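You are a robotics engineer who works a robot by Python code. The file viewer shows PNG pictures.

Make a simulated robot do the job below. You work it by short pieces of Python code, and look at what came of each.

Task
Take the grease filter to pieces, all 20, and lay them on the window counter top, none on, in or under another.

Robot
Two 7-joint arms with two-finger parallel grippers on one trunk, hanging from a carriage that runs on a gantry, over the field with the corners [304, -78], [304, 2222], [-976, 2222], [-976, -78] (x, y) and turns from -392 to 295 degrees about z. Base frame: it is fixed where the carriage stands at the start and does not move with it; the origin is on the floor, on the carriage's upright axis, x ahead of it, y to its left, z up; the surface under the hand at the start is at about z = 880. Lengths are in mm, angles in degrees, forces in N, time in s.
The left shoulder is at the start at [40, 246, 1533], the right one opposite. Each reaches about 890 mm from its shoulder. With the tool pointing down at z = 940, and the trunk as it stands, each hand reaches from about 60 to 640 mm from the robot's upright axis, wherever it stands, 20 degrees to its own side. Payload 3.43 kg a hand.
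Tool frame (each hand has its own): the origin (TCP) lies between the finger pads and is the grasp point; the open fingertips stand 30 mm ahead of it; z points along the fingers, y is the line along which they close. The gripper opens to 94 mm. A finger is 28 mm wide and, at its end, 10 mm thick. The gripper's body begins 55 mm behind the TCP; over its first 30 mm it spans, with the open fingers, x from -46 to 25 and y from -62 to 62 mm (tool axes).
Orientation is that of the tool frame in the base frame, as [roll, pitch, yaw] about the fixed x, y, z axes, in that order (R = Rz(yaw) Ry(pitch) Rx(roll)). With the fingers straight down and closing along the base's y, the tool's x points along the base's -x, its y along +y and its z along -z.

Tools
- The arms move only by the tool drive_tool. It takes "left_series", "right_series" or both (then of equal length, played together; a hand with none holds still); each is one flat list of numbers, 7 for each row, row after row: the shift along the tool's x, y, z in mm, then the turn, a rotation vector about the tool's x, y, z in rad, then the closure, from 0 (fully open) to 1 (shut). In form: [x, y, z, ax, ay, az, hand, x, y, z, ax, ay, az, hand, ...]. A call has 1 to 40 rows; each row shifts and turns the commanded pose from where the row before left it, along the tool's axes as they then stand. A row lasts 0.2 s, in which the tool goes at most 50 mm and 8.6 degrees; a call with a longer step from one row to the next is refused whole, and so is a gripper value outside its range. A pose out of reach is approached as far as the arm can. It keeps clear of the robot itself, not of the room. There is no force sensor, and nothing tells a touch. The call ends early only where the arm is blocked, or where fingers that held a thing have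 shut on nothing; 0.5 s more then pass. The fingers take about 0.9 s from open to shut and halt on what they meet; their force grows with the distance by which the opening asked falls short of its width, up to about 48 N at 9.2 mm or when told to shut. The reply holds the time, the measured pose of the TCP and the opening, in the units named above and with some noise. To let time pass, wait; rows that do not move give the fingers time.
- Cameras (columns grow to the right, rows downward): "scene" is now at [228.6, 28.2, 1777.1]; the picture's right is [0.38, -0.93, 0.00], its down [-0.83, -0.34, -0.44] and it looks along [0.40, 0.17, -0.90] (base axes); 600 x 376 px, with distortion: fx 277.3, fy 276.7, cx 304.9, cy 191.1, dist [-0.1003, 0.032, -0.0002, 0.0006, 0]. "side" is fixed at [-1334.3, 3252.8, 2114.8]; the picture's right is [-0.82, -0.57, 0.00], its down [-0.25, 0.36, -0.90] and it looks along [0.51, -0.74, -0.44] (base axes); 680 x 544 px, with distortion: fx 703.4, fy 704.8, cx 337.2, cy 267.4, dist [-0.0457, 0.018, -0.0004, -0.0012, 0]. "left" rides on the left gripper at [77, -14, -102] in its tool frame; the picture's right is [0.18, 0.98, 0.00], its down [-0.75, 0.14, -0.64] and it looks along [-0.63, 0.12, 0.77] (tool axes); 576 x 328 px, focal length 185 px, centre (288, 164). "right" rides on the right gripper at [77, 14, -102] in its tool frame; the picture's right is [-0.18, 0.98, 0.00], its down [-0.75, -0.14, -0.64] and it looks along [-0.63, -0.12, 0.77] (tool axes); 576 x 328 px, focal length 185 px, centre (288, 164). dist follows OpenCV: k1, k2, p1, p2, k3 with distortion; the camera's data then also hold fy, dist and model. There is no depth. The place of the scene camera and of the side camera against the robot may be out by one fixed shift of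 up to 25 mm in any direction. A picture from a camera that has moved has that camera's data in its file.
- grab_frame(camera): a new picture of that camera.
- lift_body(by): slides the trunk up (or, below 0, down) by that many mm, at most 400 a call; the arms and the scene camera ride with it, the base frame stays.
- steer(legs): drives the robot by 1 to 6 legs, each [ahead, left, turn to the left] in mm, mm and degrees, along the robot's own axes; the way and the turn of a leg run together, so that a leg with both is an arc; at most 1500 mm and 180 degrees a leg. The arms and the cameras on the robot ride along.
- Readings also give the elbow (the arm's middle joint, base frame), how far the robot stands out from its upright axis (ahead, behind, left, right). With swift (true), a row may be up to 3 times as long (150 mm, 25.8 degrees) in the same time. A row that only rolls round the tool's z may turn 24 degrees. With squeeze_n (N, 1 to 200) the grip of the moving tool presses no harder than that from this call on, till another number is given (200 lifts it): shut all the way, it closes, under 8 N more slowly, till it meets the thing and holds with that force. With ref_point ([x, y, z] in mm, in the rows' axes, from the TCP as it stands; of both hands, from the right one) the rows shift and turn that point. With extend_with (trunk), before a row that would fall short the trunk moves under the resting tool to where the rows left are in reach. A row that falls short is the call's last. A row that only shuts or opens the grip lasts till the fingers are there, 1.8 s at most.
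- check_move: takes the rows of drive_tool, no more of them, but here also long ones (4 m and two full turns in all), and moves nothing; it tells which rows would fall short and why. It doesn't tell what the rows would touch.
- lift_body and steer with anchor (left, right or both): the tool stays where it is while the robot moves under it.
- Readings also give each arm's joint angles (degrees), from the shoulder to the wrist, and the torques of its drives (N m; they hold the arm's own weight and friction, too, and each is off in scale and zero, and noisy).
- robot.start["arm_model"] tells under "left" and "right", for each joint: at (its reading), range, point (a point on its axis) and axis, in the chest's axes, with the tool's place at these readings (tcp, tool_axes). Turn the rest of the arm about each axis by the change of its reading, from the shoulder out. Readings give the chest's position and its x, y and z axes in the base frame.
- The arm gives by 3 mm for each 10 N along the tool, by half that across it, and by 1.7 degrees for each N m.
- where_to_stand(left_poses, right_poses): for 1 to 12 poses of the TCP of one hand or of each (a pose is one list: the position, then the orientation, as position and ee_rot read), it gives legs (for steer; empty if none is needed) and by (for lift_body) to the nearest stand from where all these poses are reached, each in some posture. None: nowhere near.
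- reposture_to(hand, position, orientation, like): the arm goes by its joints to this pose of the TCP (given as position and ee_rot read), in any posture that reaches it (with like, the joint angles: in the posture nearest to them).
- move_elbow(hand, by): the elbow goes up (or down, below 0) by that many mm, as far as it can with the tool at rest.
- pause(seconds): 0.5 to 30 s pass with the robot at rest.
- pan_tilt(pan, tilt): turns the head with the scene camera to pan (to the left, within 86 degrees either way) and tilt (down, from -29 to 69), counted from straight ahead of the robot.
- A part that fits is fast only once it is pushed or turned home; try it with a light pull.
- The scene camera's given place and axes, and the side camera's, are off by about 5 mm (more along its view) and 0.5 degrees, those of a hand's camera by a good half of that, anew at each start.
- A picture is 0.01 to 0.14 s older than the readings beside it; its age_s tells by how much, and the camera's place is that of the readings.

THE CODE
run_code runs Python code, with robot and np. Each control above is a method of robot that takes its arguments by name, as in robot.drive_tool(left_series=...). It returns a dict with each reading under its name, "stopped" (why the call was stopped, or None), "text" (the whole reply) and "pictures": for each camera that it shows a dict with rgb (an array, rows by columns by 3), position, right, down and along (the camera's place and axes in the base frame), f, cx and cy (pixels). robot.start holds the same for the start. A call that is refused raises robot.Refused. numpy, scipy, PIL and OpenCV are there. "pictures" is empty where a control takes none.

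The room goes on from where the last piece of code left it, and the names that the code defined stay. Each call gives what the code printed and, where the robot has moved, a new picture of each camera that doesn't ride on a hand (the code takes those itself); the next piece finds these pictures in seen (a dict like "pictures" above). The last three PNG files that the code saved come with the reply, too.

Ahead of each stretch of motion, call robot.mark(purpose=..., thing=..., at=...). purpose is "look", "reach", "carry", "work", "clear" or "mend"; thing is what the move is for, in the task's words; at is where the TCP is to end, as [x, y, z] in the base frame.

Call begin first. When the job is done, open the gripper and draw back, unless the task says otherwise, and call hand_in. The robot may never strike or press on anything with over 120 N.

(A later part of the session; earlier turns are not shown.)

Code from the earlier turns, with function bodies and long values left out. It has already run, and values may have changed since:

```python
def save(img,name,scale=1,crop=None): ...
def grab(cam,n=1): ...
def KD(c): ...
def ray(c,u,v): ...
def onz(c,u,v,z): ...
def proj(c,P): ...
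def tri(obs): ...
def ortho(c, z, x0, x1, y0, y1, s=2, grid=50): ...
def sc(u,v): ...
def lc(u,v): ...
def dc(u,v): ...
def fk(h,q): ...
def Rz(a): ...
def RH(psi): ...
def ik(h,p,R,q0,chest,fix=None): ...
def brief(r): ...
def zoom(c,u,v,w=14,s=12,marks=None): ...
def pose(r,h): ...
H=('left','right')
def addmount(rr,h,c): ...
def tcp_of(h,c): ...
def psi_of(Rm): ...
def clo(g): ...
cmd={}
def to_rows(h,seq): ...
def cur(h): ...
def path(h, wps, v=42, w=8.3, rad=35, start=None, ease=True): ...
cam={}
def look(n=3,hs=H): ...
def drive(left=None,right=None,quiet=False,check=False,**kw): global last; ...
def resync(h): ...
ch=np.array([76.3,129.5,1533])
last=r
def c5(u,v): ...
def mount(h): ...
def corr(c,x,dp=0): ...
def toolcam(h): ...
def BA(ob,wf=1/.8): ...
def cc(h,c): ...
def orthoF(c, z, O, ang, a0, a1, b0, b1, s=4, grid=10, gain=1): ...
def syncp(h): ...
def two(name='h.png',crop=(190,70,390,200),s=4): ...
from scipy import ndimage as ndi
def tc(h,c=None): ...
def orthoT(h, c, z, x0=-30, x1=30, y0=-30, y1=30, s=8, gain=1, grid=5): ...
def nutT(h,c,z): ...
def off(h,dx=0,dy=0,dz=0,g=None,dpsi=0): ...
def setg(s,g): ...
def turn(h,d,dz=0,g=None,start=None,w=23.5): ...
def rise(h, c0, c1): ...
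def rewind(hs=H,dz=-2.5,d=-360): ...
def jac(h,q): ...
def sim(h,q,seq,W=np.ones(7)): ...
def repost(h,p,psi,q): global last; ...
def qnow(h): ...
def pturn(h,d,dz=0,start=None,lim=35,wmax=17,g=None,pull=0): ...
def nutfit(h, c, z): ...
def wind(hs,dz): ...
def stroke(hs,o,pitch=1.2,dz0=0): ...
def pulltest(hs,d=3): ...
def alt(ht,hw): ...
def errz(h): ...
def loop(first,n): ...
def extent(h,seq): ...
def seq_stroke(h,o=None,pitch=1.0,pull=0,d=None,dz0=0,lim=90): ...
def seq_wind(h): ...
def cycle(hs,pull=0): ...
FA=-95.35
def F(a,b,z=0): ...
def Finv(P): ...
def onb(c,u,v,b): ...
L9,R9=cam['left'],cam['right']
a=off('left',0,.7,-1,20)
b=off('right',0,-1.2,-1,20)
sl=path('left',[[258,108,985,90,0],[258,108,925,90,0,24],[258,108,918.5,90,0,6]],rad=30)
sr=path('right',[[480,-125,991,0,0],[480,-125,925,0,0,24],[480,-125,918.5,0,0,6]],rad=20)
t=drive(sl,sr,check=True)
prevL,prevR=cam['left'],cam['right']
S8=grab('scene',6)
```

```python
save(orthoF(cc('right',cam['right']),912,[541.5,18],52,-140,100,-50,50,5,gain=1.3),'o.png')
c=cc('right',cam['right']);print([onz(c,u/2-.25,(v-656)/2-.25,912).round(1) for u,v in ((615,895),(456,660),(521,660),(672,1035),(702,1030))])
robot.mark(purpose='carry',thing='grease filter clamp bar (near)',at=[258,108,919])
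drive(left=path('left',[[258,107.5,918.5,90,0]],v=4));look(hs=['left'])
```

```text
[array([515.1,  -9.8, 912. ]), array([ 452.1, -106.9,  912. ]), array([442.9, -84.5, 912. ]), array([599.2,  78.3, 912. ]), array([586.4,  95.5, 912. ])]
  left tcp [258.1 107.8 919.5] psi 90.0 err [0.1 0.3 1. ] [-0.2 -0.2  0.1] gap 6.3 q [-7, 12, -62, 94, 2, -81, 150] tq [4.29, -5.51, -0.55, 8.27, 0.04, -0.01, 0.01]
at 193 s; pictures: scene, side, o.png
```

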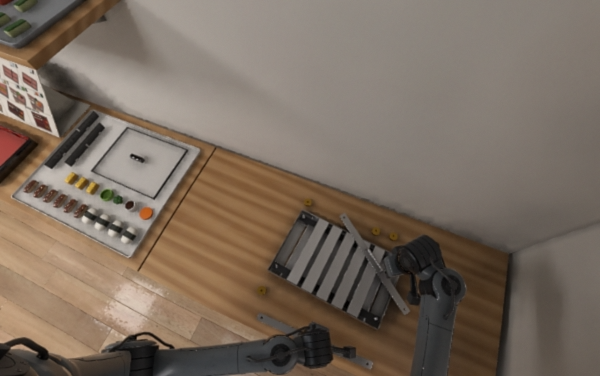

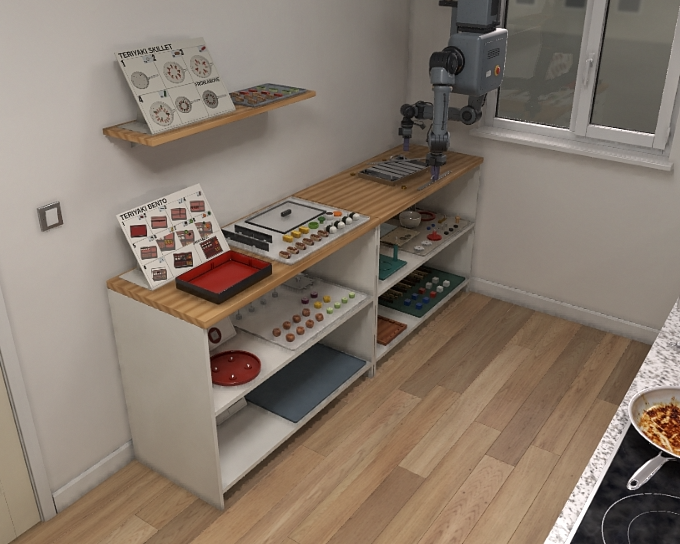

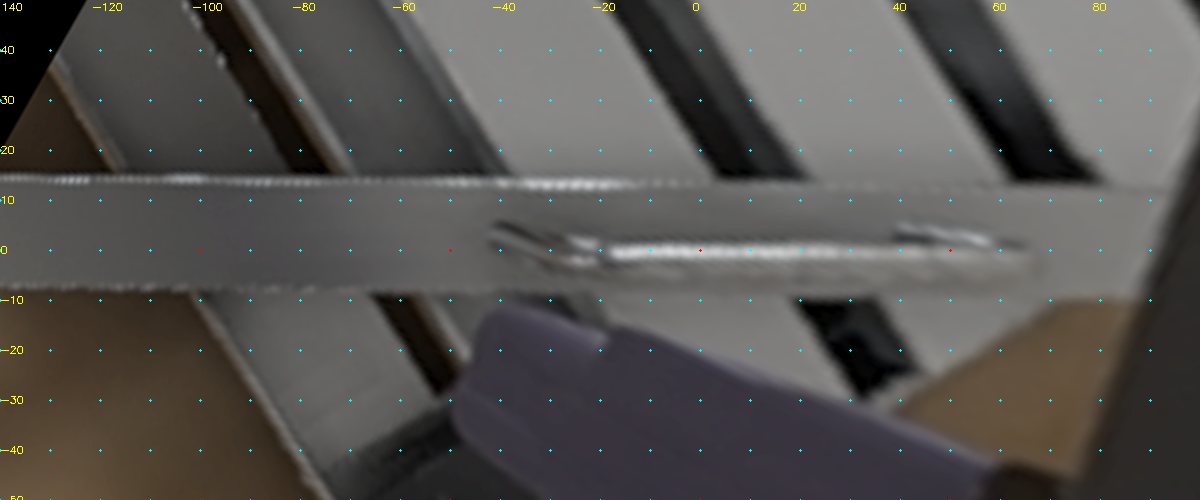

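```python
robot.mark(purpose='clear',thing='grease filter clamp bar (near)',at=[258,108,1005])
a=off('left',dz=-1.2);a1=setg(a,30)
drive(left=[a,a1]+path('left',[[262,110,1005,90,30]],start=a1))
robot.mark(purpose='mend',thing='grease filter clamp bar (far)',at=[540,20,946.5])
sr=path('right',[[539.8,19.9,985,51.4,32],[539.8,19.9,946.5,51.4,32,12]],rad=15,v=25)
sr=[setg(s,32) for s in sr]
drive(right=sr+sr[-1:]);look();two()
save(orthoT('right',cam['right'],14,x0=-60,x1=70,y0=-40,y1=40,gain=1.3,s=6,grid=10),'z.png')
```

```text
left tcp [ 261.6  109.6 1005. ] psi 90.0 err [-0.4 -0.4  0. ] [-0.3 -0.1  0.2] gap 30.0 q [-7, 14, -62, 110, 4, -94, 149] tq [3.2, -3.78, -0.1, 7.0, 0.05, 0.03, 0.01]
  right tcp [538.5  22.  944.6] psi 51.4 err [-1.3  2.1 -1.9] [ 0.  -0.  -0.1] gap 31.9 q [15, 2, -18, 69, -44, -80, 10] tq [12.85, -1.8, 1.41, 7.27, 0.16, -0.02, -0.1]
at 197 s; pictures: scene, side, h.png, z.png
```

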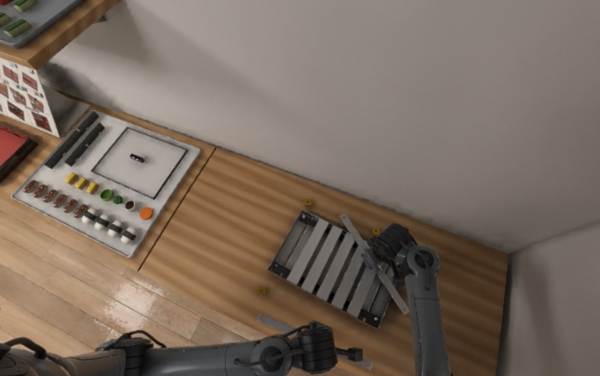

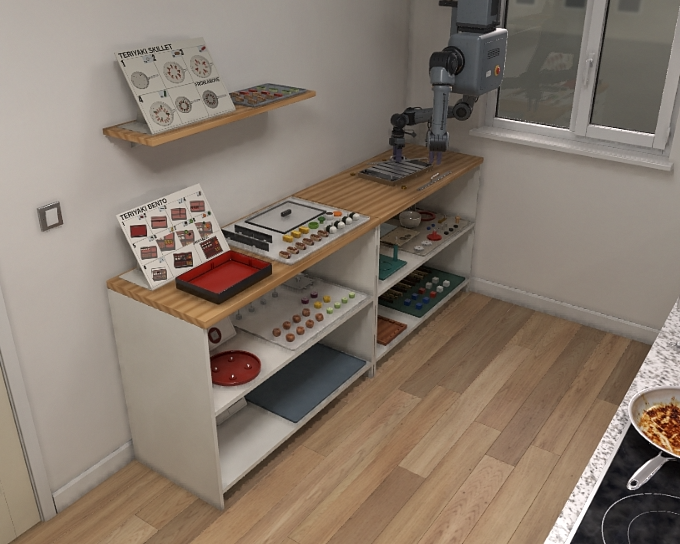

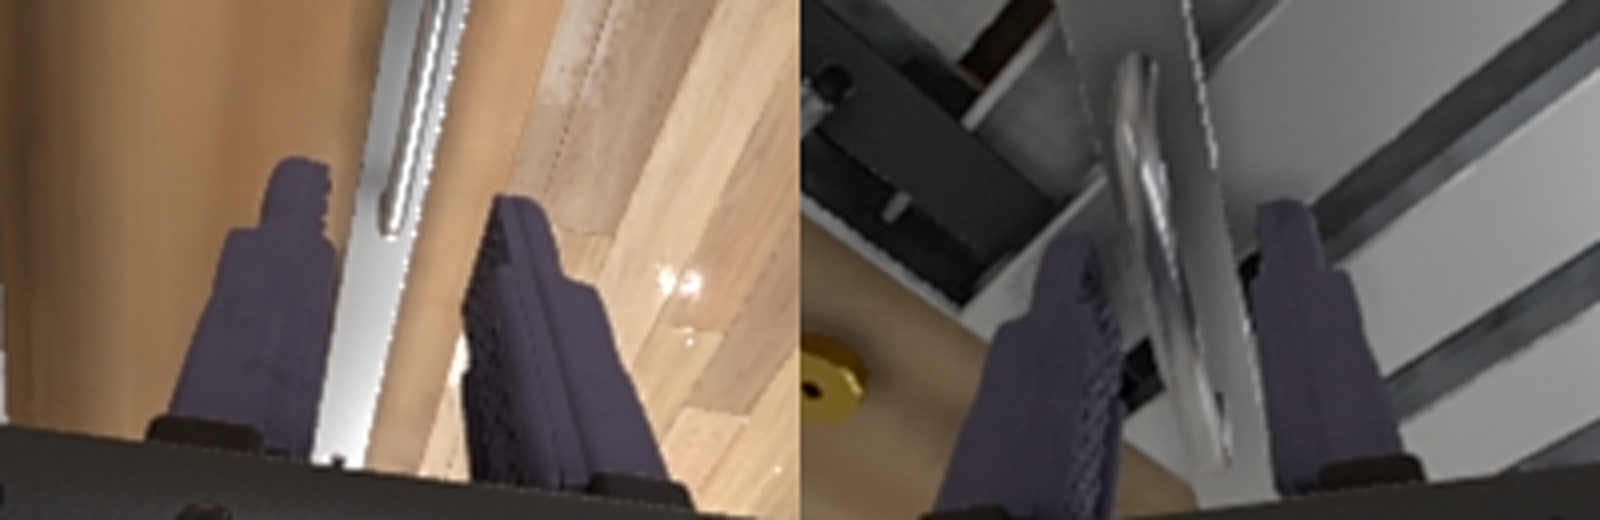

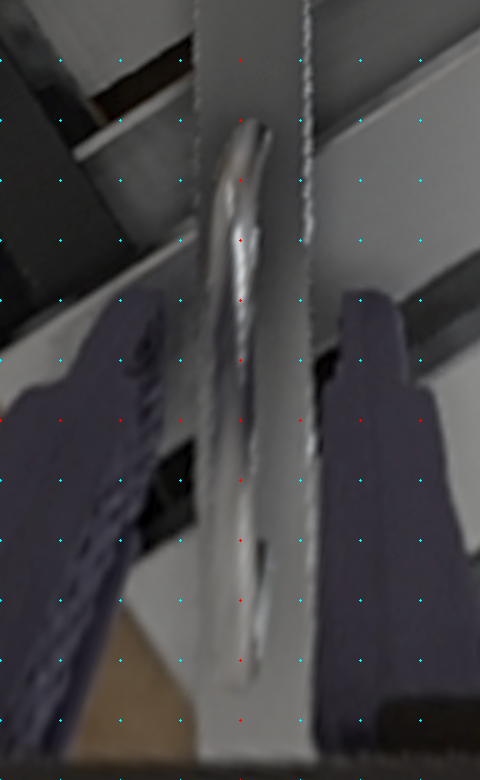

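```python
cmd['right']['p']+=np.array([-.8,1.3,-1.2])
b=off('right',0,-.9,.5,20)
drive(right=[b,setg(b,0)]);p=cur('right');zg=p[2]
robot.mark(purpose='carry',thing='grease filter clamp bar (far)',at=[480,-125,zg-30.5])
sr=path('right',[[*p[:2],zg+30,p[3],0,16],[480,-125,zg+28,0,0],[480,-125,zg-25,0,0,20],[480,-125,zg-31,0,0,5]],rad=14,v=28,w=6)
drive(right=sr);look(5)
save(cam['right']['rgb'],'r.png',2)
```

```text
right tcp [540.2  21.8 947.5] psi 51.4 err [0.5 1.1 1.7] [ 0.2 -0.1 -0.2] gap 6.5 q [15, 2, -18, 70, -45, -80, 10] tq [12.7, -2.24, 1.8, 6.3, 0.05, -0.3, -0.08]
  right tcp [ 479.4 -125.4  916.8] psi 0.0 err [-0.6 -0.4  2. ] [ 0.2 -0.1  0.1] gap 6.2 q [-2, 5, 2, 83, -31, -80, 29] tq [9.13, 1.55, 0.74, 8.13, 0.04, 0.0, -0.12]
at 202 s; pictures: scene, side, r.png
```

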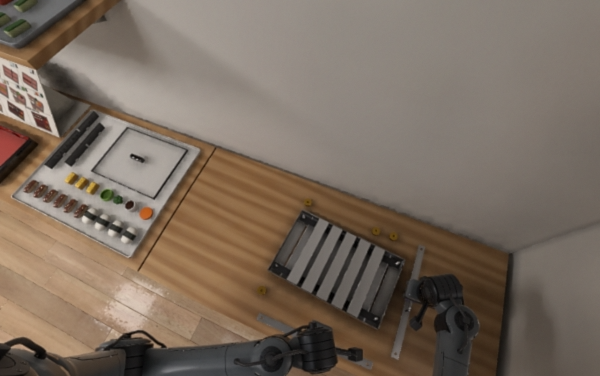

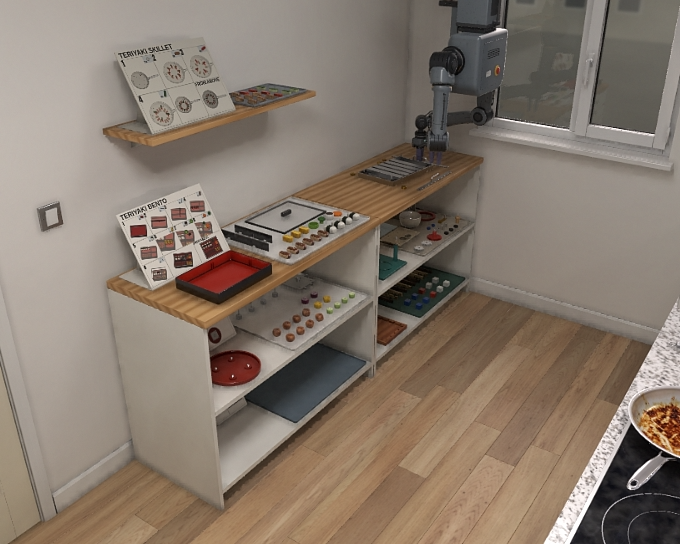

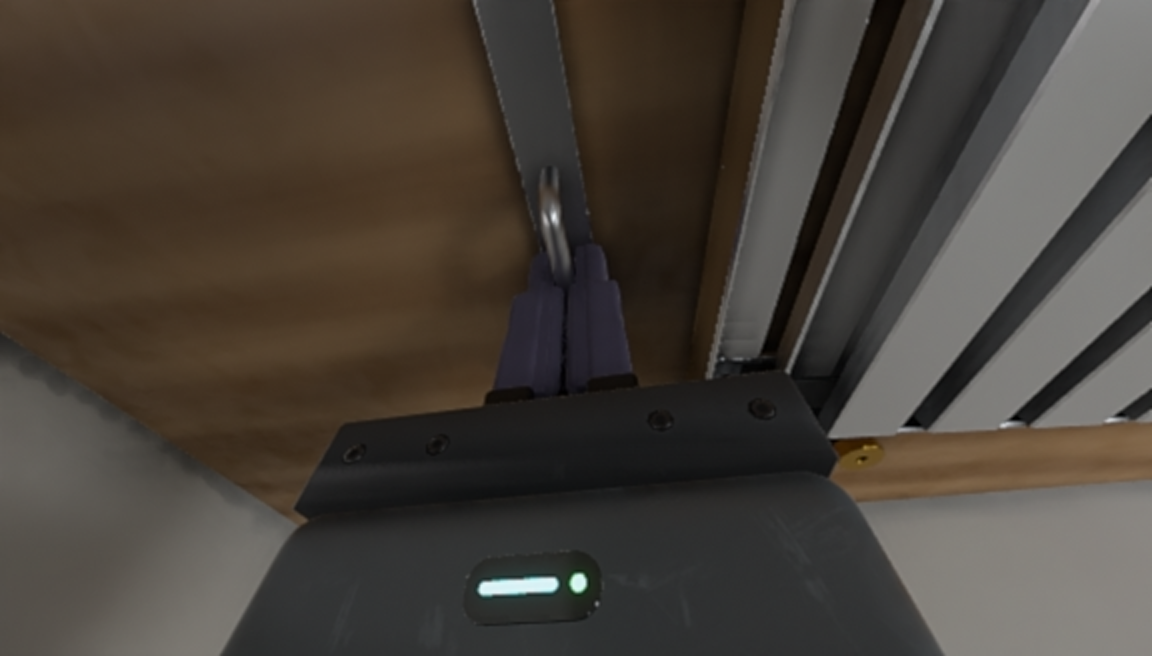

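```python
PB=FA+90
a=off('right',dz=-2);a1=setg(a,39.5)
robot.mark(purpose='clear',thing='grease filter clamp bar (far)',at=[480,-125,975])
drive(right=[a,a1])
pr=F(99,0,950);pl=F(-101,0,950)
robot.mark(purpose='reach',thing='grease filter upper slats (outer two)',at=F(-101,0,928).tolist())
qL,e=ik('left',np.array([*pl[:2],1005]),RH(PB),np.array([0,0,-20,90,0,-90,20.]),ch,(4,15));print(qL.round(),e)
repost('left',[*pl[:2],1005],PB,qL)
cmd['right']['p'][2]+=1.2
sl=path('left',[[*pl,PB,39.5]],v=14);sl=[setg(s,39.5) for s in sl]
sr=path('right',[[480,-125,972,0,39.5],[*pr[:2],972,PB,39.5],[*pr,PB,39.5,16]],rad=22)
drive(sl,sr+sr[-1:]);look(4);two()
def tz(h,c=None): return .5*(tcp_of(h,cam[h] if c is None else c)[0][2]+cmd[h]['p'][2])
save(np.hstack([orthoT(h,cam[h],tz(h)-909,x0=-60,x1=90,y0=-60,y1=60,gain=1.2,s=6,grid=10) for h in H]),'z.png')
```

```text
right tcp [ 480.4 -124.1  914.7] psi 0.0 err [0.4 0.9 1.9] [ 0.1 -0.3  0.2] gap 39.4 q [-2, 6, 2, 82, -31, -79, 29] tq [8.89, 2.19, 0.56, 7.21, 0.12, -0.07, -0.13]
[  3.  -0. -26.  92.  15. -95.   6.] 1.3942962943863156e-05
t 205.9 stopped None
  left [496.2, 218.4, 1004.8] [-179.8, -0.1, 174.6] gap 30.0 q [3, -1, -24, 92, 4, -95, 14]
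  right [480.4, -126.5, 913.8] [179.9, 0.3, -179.7] gap 39.4 q [-2, 6, 2, 82, -31, -79, 29]
  left tcp [494.  217.8 949.6] psi -5.3 err [-1.4 -0.6 -0.4] [-0.1  0.2 -0. ] gap 39.0 q [3, -2, -23, 82, 4, -86, 14] tq [13.43, -3.88, -0.36, 7.6, 0.0, -0.11, -0.04]
  right tcp [476.4  20.  950.8] psi -5.3 err [-0.4  0.8  0.8] [0.2 0.1 0.2] gap 39.4 q [0, 1, -17, 86, -22, -86, 44] tq [9.16, -2.61, 0.17, 7.29, 0.1, -0.03, -0.18]
at 208 s; pictures: scene, side, h.png, z.png
```

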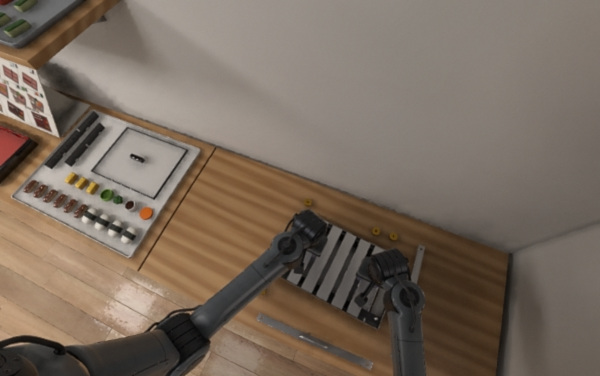

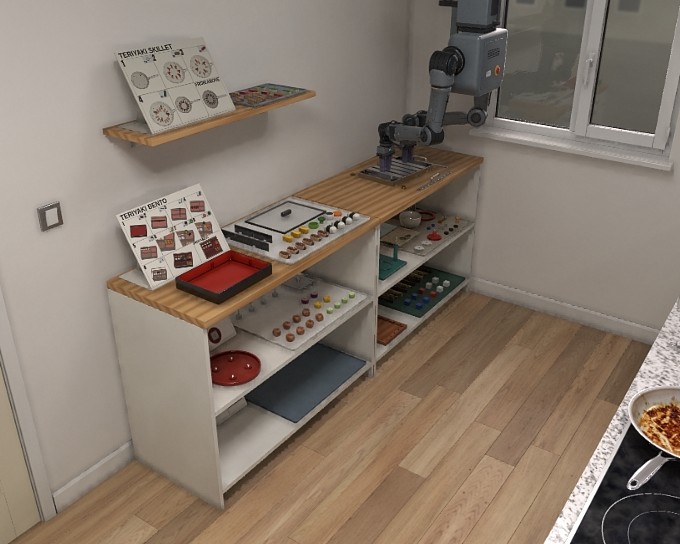

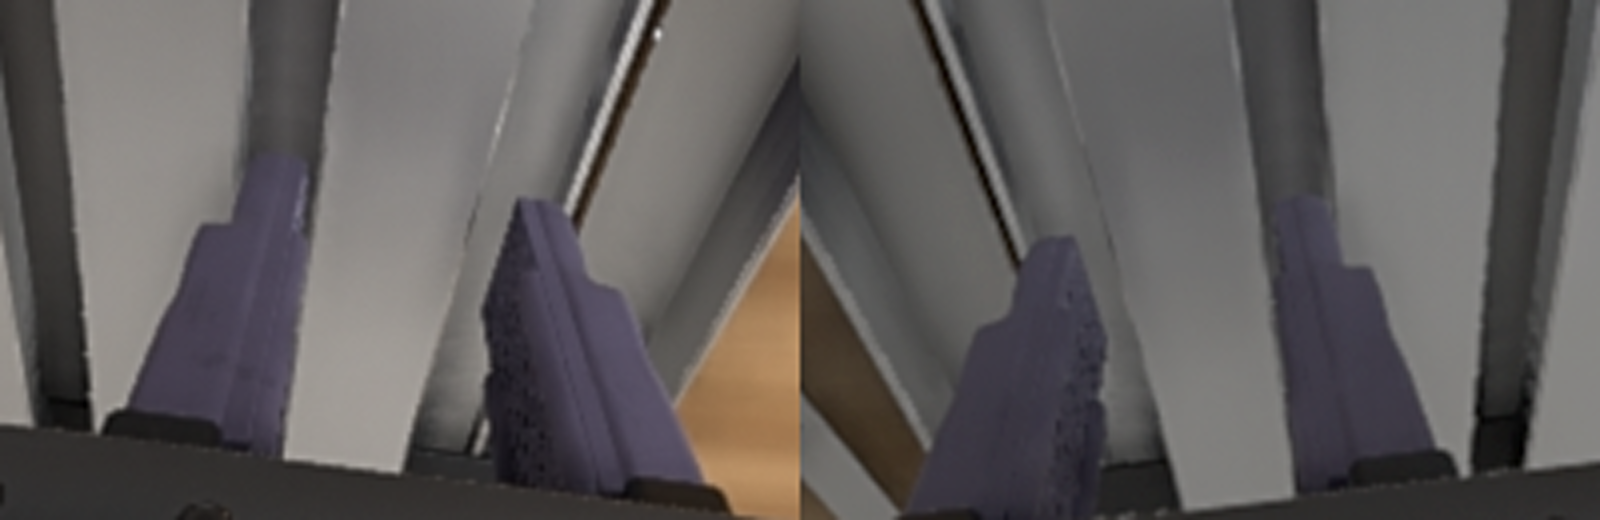

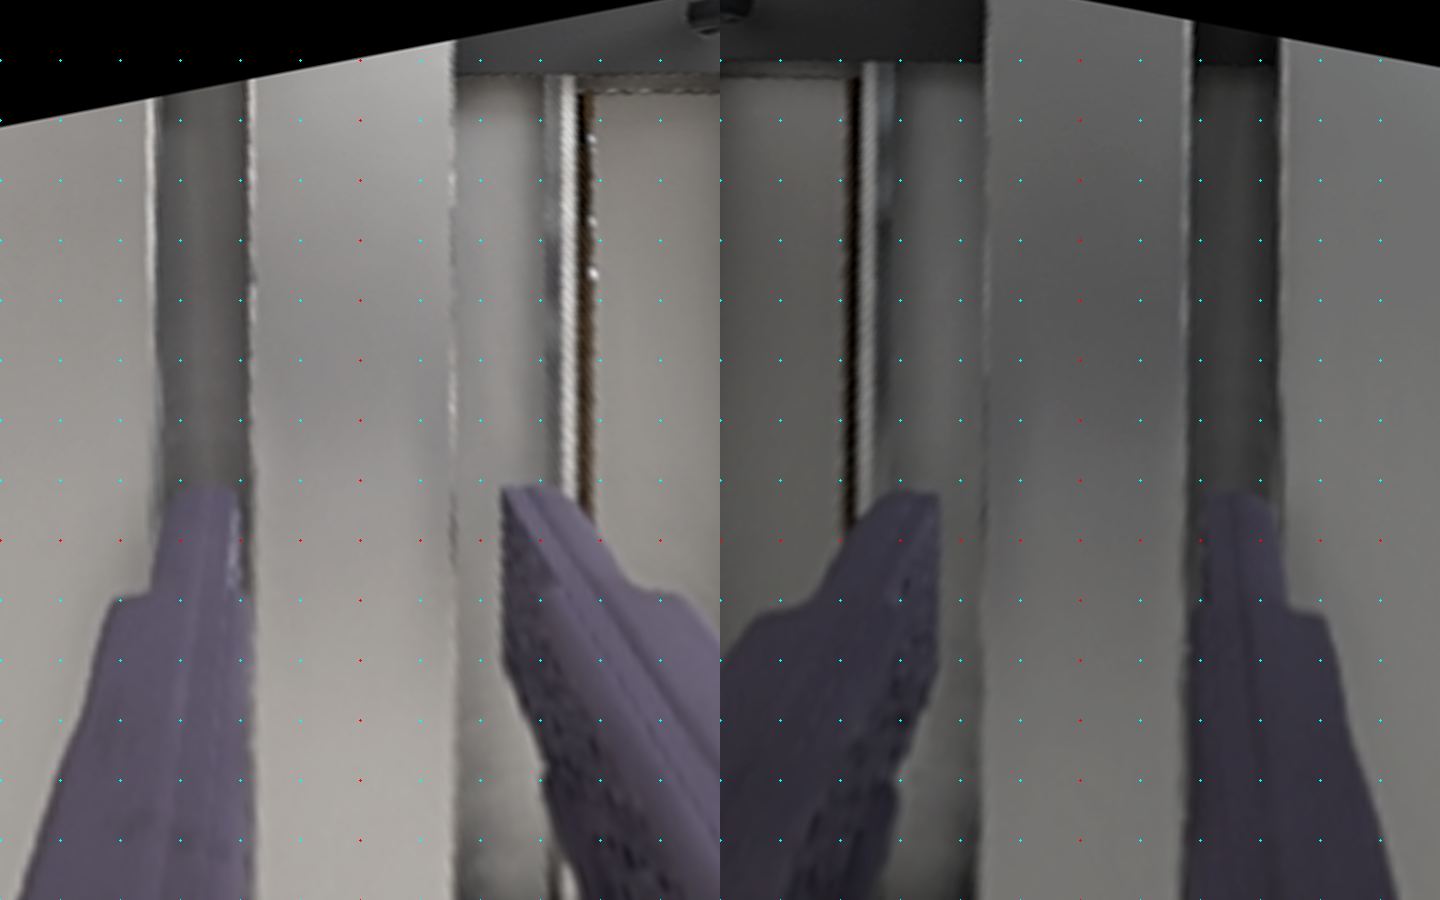

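```python
def strip(h,c,z,w,xr=(14,68),rng=7,dw=(0,)):
    im=orthoT(h,c,z,x0=xr[0],x1=xr[1],y0=-40,y1=40,s=5,grid=0).astype(float).mean(2)
    g=np.abs(ndi.gaussian_filter(np.log(im+10),(4,2),order=(0,1)));g=np.sqrt(g)
    xs=xr[1]-np.arange(0,g.shape[0],5)/5;rows=np.arange(0,g.shape[0],5);best=(-1,)
    for d in dw:
      for an in np.arange(-3,3.01,.25):
        for y0 in np.arange(-rng,rng+.01,.2):
            yc=y0+(xs-np.mean(xr))*np.tan(np.radians(an))
            s=np.prod([ndi.map_coordinates(g,[rows,(yc+sg*(w+d)/2+40)*5],order=1).mean() for sg in (-1,1)])
            if s>best[0]: best=(s,y0,an,w+d)
    return np.round(best[1:],2)
O={h:strip(h,cam[h],tz(h)-909,34.2) for h in H};print(O)
def down(h,dy,z,dpsi=0,v=9):
    a=off(h,0,dy,-4,dpsi=dpsi);b=a.copy();b[2]=z
    return [a]+path(h,[b],start=a,v=v)
drive(**{h:down(h,O[h][0]*.8,927.5) for h in H});look();two('h1.png')
assert all(errz(h)<2.5 for h in H)
drive(**{h:[off(h,g=0)] for h in H});look();two()
```

```text
{'left': array([-1.4, -0.5, 34.2]), 'right': array([ 1. ,  1. , 34.2])}
  left tcp [495.8 216.2 926.7] psi -5.3 err [ 0.5 -1.1 -0.8] [-0.   0.1 -0. ] gap 39.0 q [4, -2, -23, 77, 4, -82, 14] tq [13.78, -4.46, -0.36, 7.86, -0.05, -0.13, 0.01]
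  right tcp [477.5  18.7 928.2] psi -5.3 err [ 0.6 -1.4  0.7] [0.2 0.1 0.1] gap 39.4 q [2, 2, -19, 82, -21, -82, 45] tq [9.24, -2.34, 0.68, 7.26, -0.05, -0.09, -0.21]
  left tcp [495.9 216.1 926.7] psi -5.3 err [ 0.6 -1.2 -0.8] [-0.   0.1 -0. ] gap 33.0 q [4, -2, -23, 77, 4, -82, 14] tq [13.81, -4.38, -0.13, 7.55, -0.03, -0.15, -0.04]
  right tcp [477.5  18.6 928.2] psi -5.3 err [ 0.7 -1.4  0.7] [0.2 0.1 0.2] gap 33.0 q [2, 2, -19, 82, -21, -82, 45] tq [9.41, -3.1, 0.59, 6.94, 0.11, -0.05, -0.07]
at 210 s; pictures: scene, side, h1.png, h.png
```

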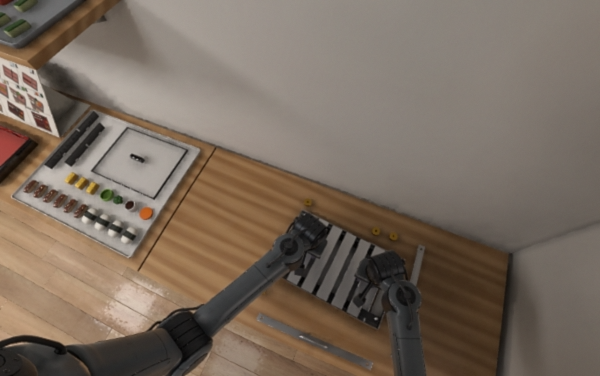

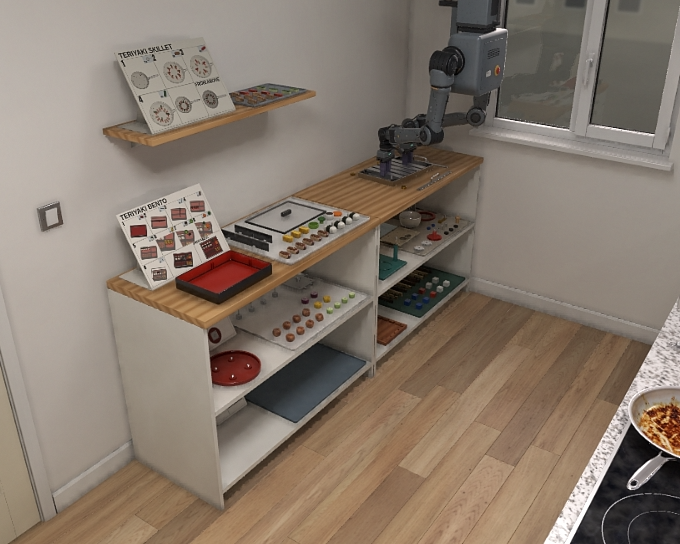

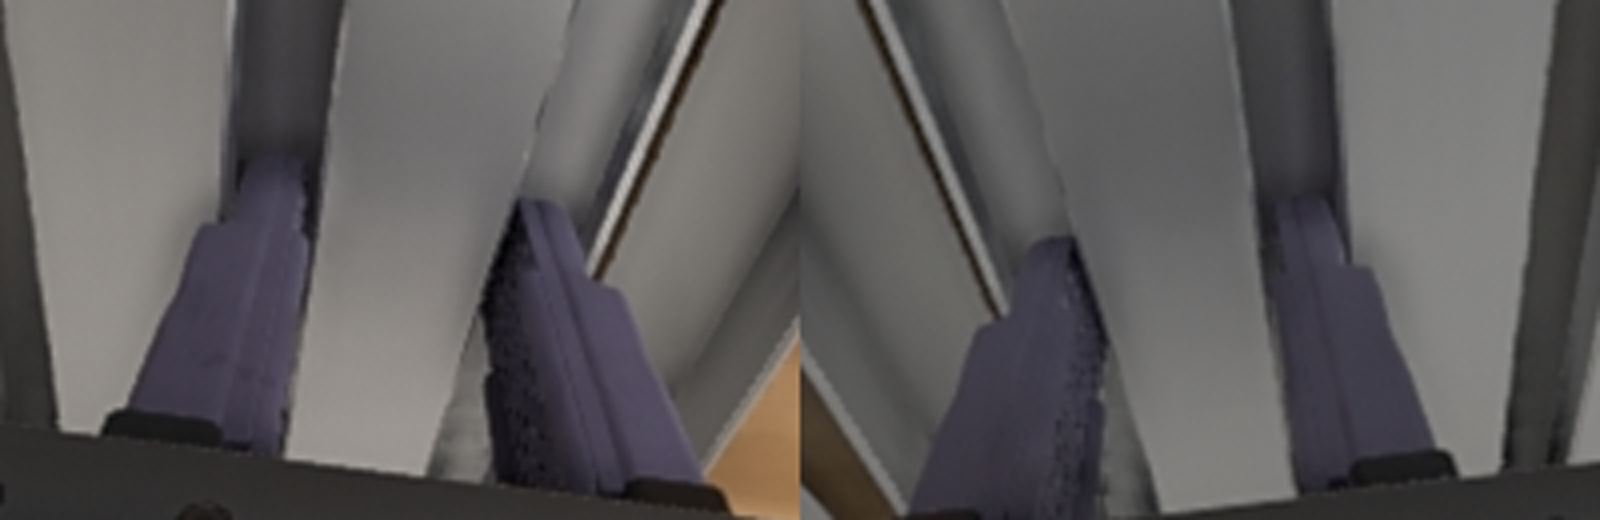

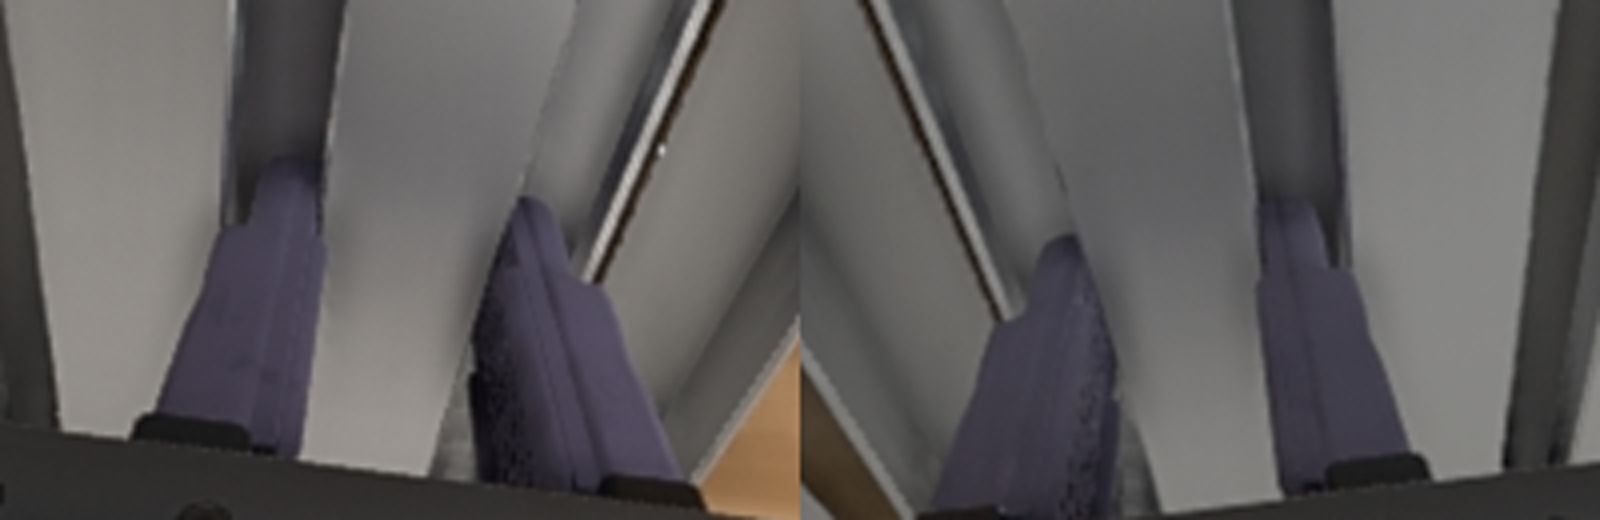

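```python
SL={'left':[(600,418),(360,418),(600,481),(360,481),(600,544),(360,544),(480,607)],'right':[(600,-184),(360,-184),(600,-247),(360,-247)]}
def carry(h,xy,zp=909,zc=968,psi=0,v=36,w=6,vl=14):
    p=cur(h)
    return path(h,[[*p[:2],zc,p[3],0,vl],[*xy,zc-6,psi,0],[*xy,zp+6,psi,0,20],[*xy,zp,psi,0,5]],rad=17,v=v,w=w)
robot.mark(purpose='carry',thing='grease filter upper slats (outer two)',at=[600,418,909])
s={h:carry(h,SL[h].pop(0)) for h in H}
t=drive(**s,check=True);print(t);assert 'every' in t
drive(**s);look(4)
save(np.vstack([cam['left']['rgb'],cam['right']['rgb']]),'l.png',2)
print(last['stands out'])
```

```text
every row is in reach
  left tcp [600.9 417.5 909.7] psi 0.0 err [ 0.9 -0.5  0.7] [0.1 0.1 0.2] gap 33.2 q [20, 2, 4, 54, -4, -74, -1] tq [20.41, 0.61, 0.54, 6.08, 0.07, 0.45, -0.01]
  right tcp [ 599.5 -184.9  910.5] psi 0.0 err [-0.5 -0.9  1.5] [ 0.   0.1 -0.1] gap 33.0 q [22, 10, 1, 50, -28, -71, 22] tq [14.66, 4.04, 1.55, 6.31, 0.2, 0.15, -0.12]
[573.0, 94.0, 334.0, 398.0]
at 213 s; pictures: scene, side, l.png
```

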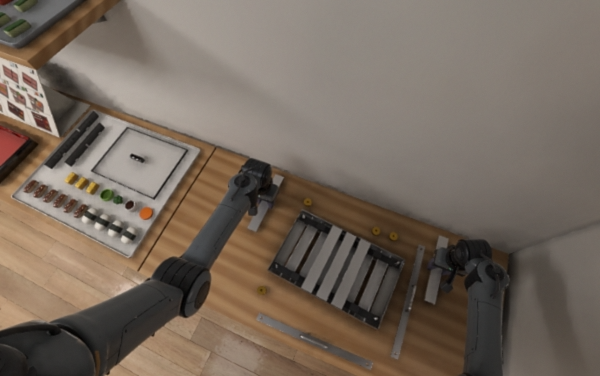

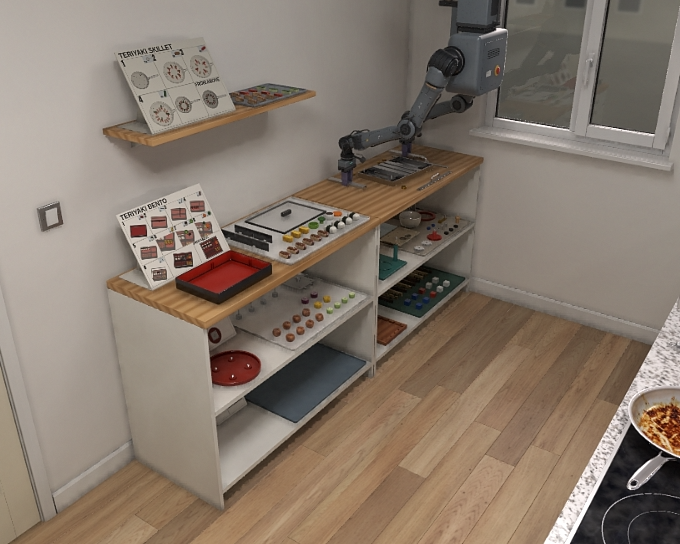

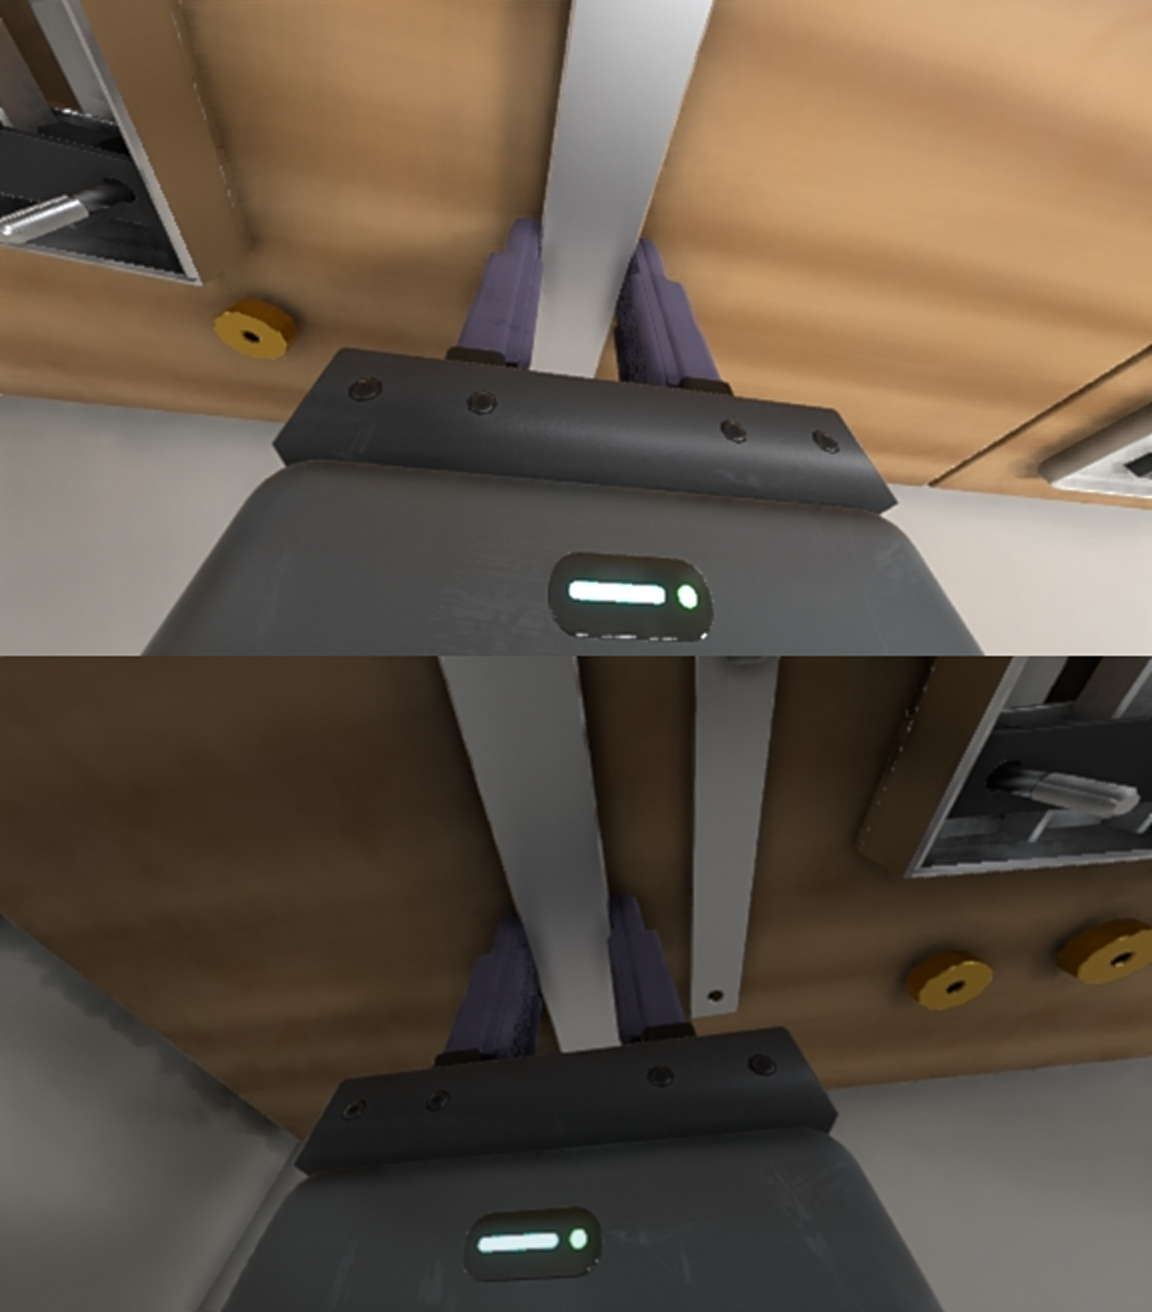

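```python
def goto(h,P,psi,g,zc=968,v=42):
    p=cur(h);w=[]
    if p[2]<zc-15: w.append([*p[:2],zc,p[3],p[4],24])
    w+=[[*P[:2],zc,psi,g],[*P,psi,g,14]]
    s=path(h,w,rad=20,v=v)
    s=[setg(q,g if (q[2]>p[2]+22 or i>3) else p[4]) for i,q in enumerate(s)]
    return s+s[-1:]
def both(s,late,dmin=175):
    o='left' if late=='right' else 'right'
    for k in range(15):
        a=[cur(late)]*k+s[late];b=s[o];n=max(len(a),len(b))
        if min(np.linalg.norm(a[min(i,len(a)-1)][:2]-b[min(i,len(b)-1)][:2]) for i in range(n))>=dmin: break
    else: raise RuntimeError('too near')
    s={late:a,o:b};t=drive(**s,check=True);assert 'every' in t,t
    return drive(**s)
def pick(h,ztop,zg,other=None,w=34.2,gr=(31.5,34.5)):
    look(3,hs=[h]);o=strip(h,cam[h],tz(h)-ztop,w);print(h,'slat',o)
    im=orthoT(h,cam[h],tz(h)-ztop,x0=-30,x1=80,y0=-45,y1=45,gain=1.2,s=4,grid=10)
    assert abs(o[0])<3.5 and abs(o[1])<2
    drive(**{h:down(h,o[0]*.8,zg)},quiet=True);look(1,hs=[h])
    assert errz(h)<2.8,errz(h)
    s={h:[off(h,g=0)]}
    if other: s[other]=[off(other,g=40)]
    r=drive(**s,quiet=True);print('  gap',r[h+'_finger_gap'],'errz',round(errz(h),1));assert gr[0]<r[h+'_finger_gap']<gr[1]
    return im
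robot.mark(purpose='clear',thing='grease filter upper slats (outer two)',at=[600,418,968])
drive(**{h:[off(h,g=40)] for h in H},quiet=True)
robot.mark(purpose='reach',thing='grease filter upper slat',at=F(-50,0,927.5).tolist())
both({'left':goto('left',F(-50,0,950),PB,40),'right':path('right',[[600,-184,968,0,40,24],[540,-60,968,-2.5,40]],rad=20)},'right')
ims=[pick('left',909,927.5)]
robot.mark(purpose='carry',thing='grease filter upper slat',at=[*SL['left'][0],909])
both({'left':carry('left',SL['left'].pop(0)),'right':goto('right',F(48.5,0,950),PB,40)},'right')
robot.mark(purpose='reach',thing='grease filter upper slat',at=F(48.5,0,927.5).tolist())
ims.append(pick('right',909,927.5,'left'))
save(np.hstack(ims),'z.png')
```

```text
left tcp [491.5 166.2 950.6] psi -5.3 err [ 0.9 -1.4  0.6] [ 0.  -0.   0.1] gap 40.4 q [6, -4, -30, 78, 7, -85, 18] tq [13.7, -5.07, -0.33, 7.91, -0.06, -0.1, -0.07]
  right tcp [543.  -59.9 969.4] psi -2.5 err [3.  0.1 1.4] [0.1 0.1 0.1] gap 40.3 q [8, 0, -3, 80, -29, -88, 34] tq [12.49, -0.66, 0.5, 7.11, 0.04, -0.07, -0.16]
left slat [ 1.   -0.75 34.2 ]
  gap 33.1 errz -0.8
  left tcp [360.1 415.7 910.7] psi 0.0 err [ 0.1 -2.3  1.7] [-0.1  0.  -0.1] gap 33.3 q [-22, -3, 9, 100, -3, -78, -6] tq [3.59, 0.19, 0.44, 5.13, 0.06, 0.42, -0.02]
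  right tcp [482.1  68.3 952.5] psi -5.3 err [ 0.7 -1.2  2.5] [-0.2  0.  -0. ] gap 40.3 q [4, 0, -24, 82, -18, -86, 48] tq [10.68, -3.93, 0.57, 7.5, 0.18, 0.03, -0.1]
right slat [ 1.6   0.75 34.2 ]
  gap 32.9 errz 1.0
at 224 s; pictures: scene, side, z.png
```

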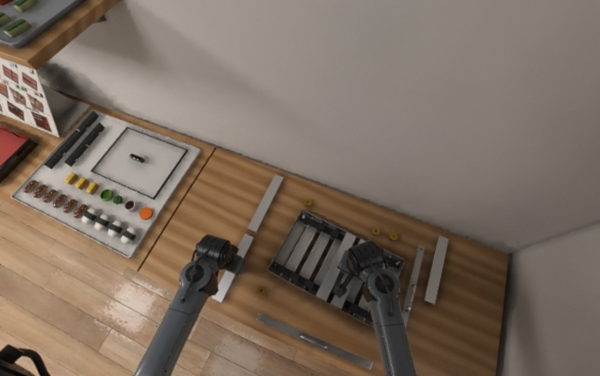

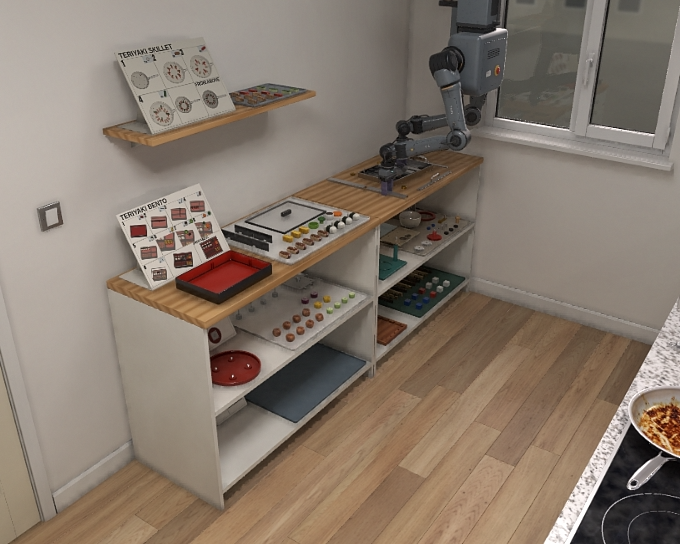

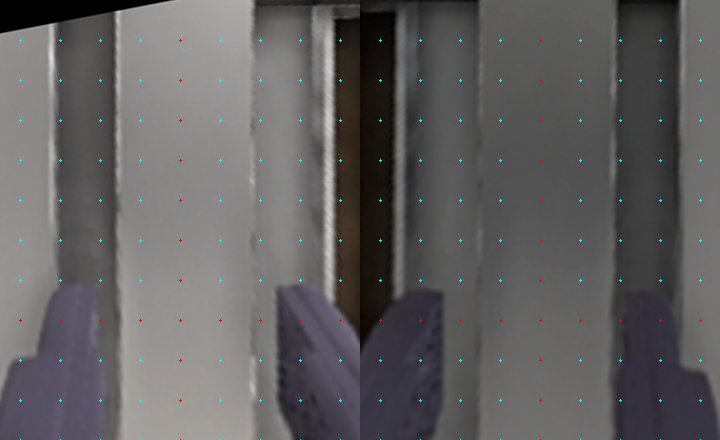

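```python
cmd['left']['p']+=np.array([.5,-1.3,0]);cmd['right']['p']+=np.array([.8,-1,1.3])
robot.mark(purpose='carry',thing='grease filter upper slat',at=[*SL['right'][0],910])
both({'right':carry('right',SL['right'].pop(0),zp=910.3),'left':goto('left',F(-1,0,950),PB,42)},'left')
look(5);L10,R10=cam['left'],cam['right']
robot.mark(purpose='reach',thing='grease filter upper slat',at=F(-1,0,927.5).tolist())
pick('left',909,927.5,'right')
look(5);L11=cam['left']
save(np.vstack([L10['rgb'],(255*(R10['rgb']/255.)**.7).astype(np.uint8)]),'l.png',2)
```

```text
left tcp [484.9 120.4 949.6] psi -5.3 err [-1.2  1.6 -0.4] [0.1 0.2 0.3] gap 42.9 q [8, -7, -35, 73, 8, -84, 22] tq [13.8, -6.62, -0.35, 7.27, -0.02, -0.05, -0.03]
  right tcp [ 361.  -185.8  910.9] psi 0.0 err [ 1.  -1.8  0.6] [ 0.1  0.2 -0.1] gap 32.9 q [-20, 4, 15, 97, -36, -76, 23] tq [2.84, 3.61, 1.07, 5.65, 0.34, 0.17, -0.06]
left slat [-2.8  -0.25 34.2 ]
  gap 33.5 errz -1.5
at 230 s; pictures: scene, side, l.png
```

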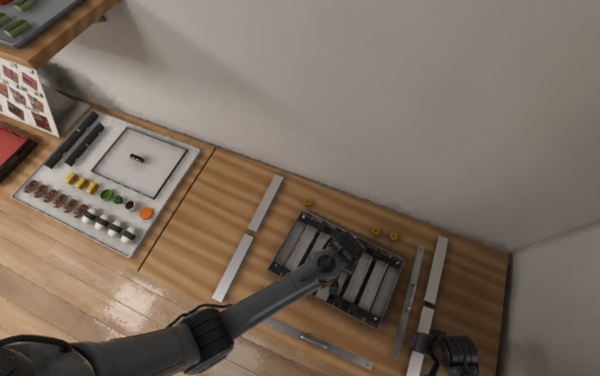

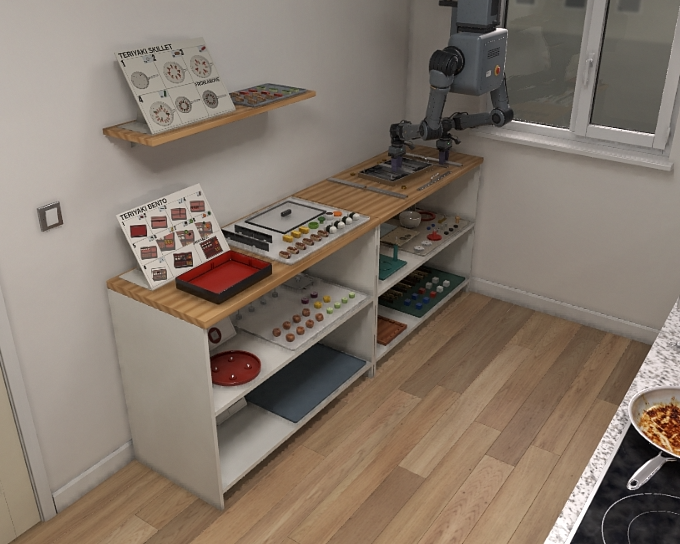

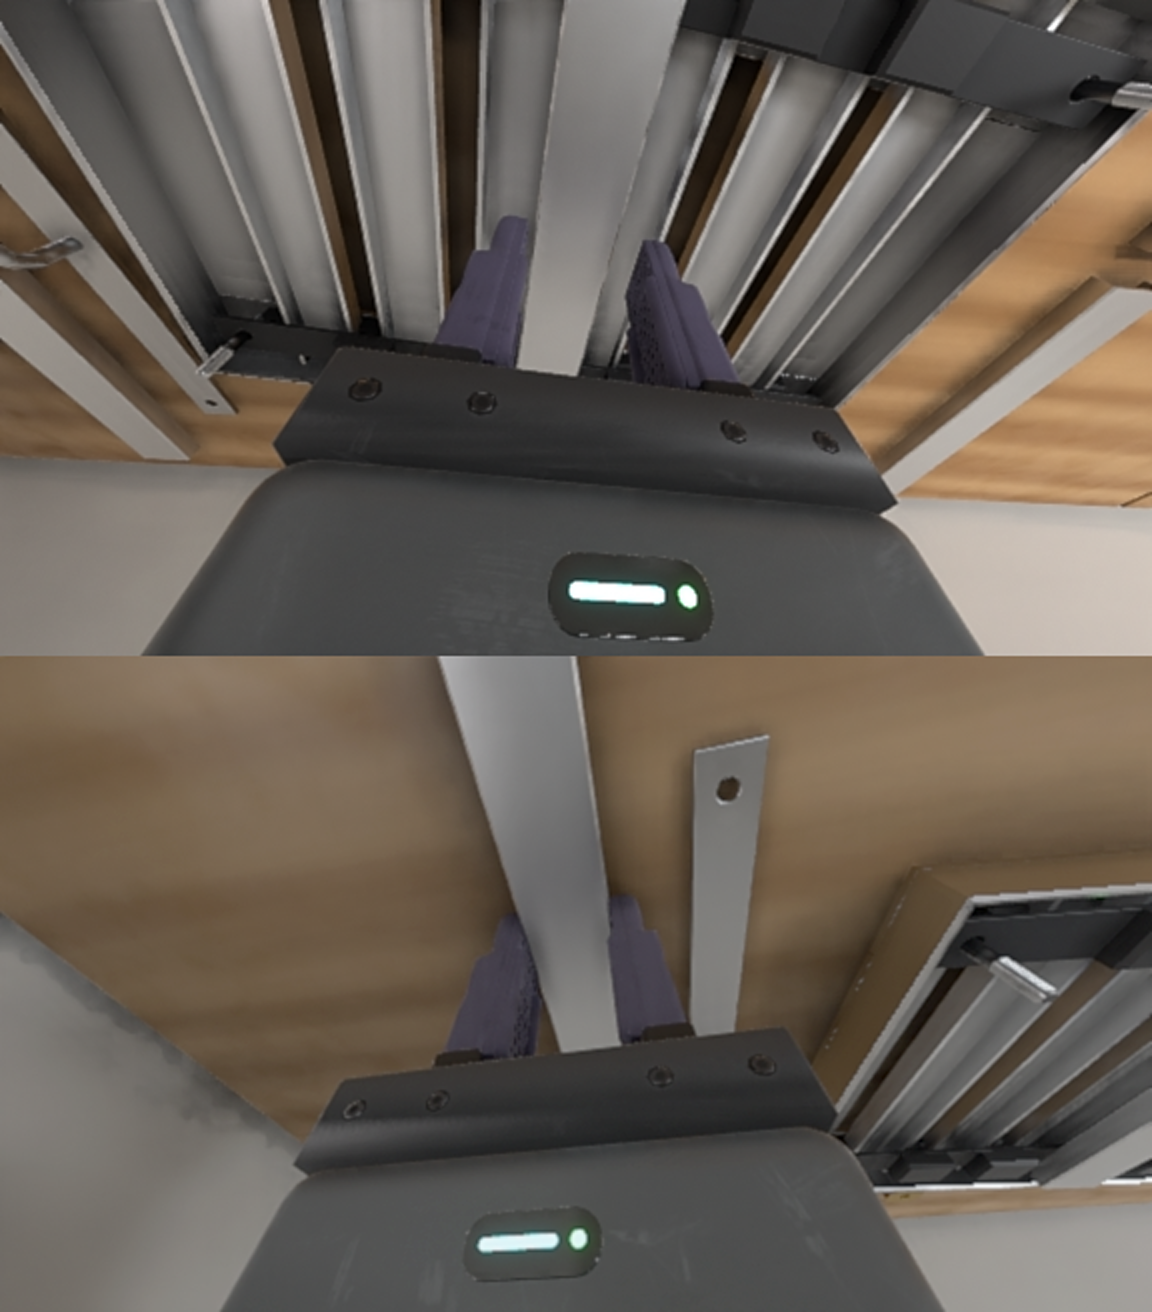

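```python
robot.mark(purpose='carry',thing='grease filter upper slat',at=[*SL['left'][0],910])
both({'left':carry('left',SL['left'].pop(0),zp=910),'right':goto('right',F(-1,-90,952),PB,39)},'right')
look(6);R12=cam['right']
save((255*(R12['rgb']/255.)**.6).astype(np.uint8),'r.png',2)
save(np.vstack([orthoT('right',R12,tz('right')-z,x0=-30,x1=40,y0=-110,y1=110,gain=1.7,s=6,grid=10) for z in (907,897)]),'z.png')
S9=grab('scene',8);save((255*(ortho(S9,905,340,660,-80,340,3)/255.)**.7).astype(np.uint8),'o.png')
```

```text
left tcp [599.4 480.7 910.2] psi 0.0 err [-0.6 -0.3  0.2] [ 0.2 -0.  -0.3] gap 33.5 q [22, 6, 10, 51, -6, -73, -5] tq [22.16, 2.79, 0.42, 7.09, 0.06, 0.1, -0.04]
  right tcp [396.9 126.8 949.1] psi -5.3 err [ 0.5 -0.3 -2.9] [0.1 0.1 0.1] gap 39.8 q [-2, 2, -38, 89, -15, -86, 59] tq [6.81, -6.28, 0.75, 6.98, 0.05, -0.11, -0.09]
at 234 s; pictures: scene, side, r.png, z.png, o.png
```

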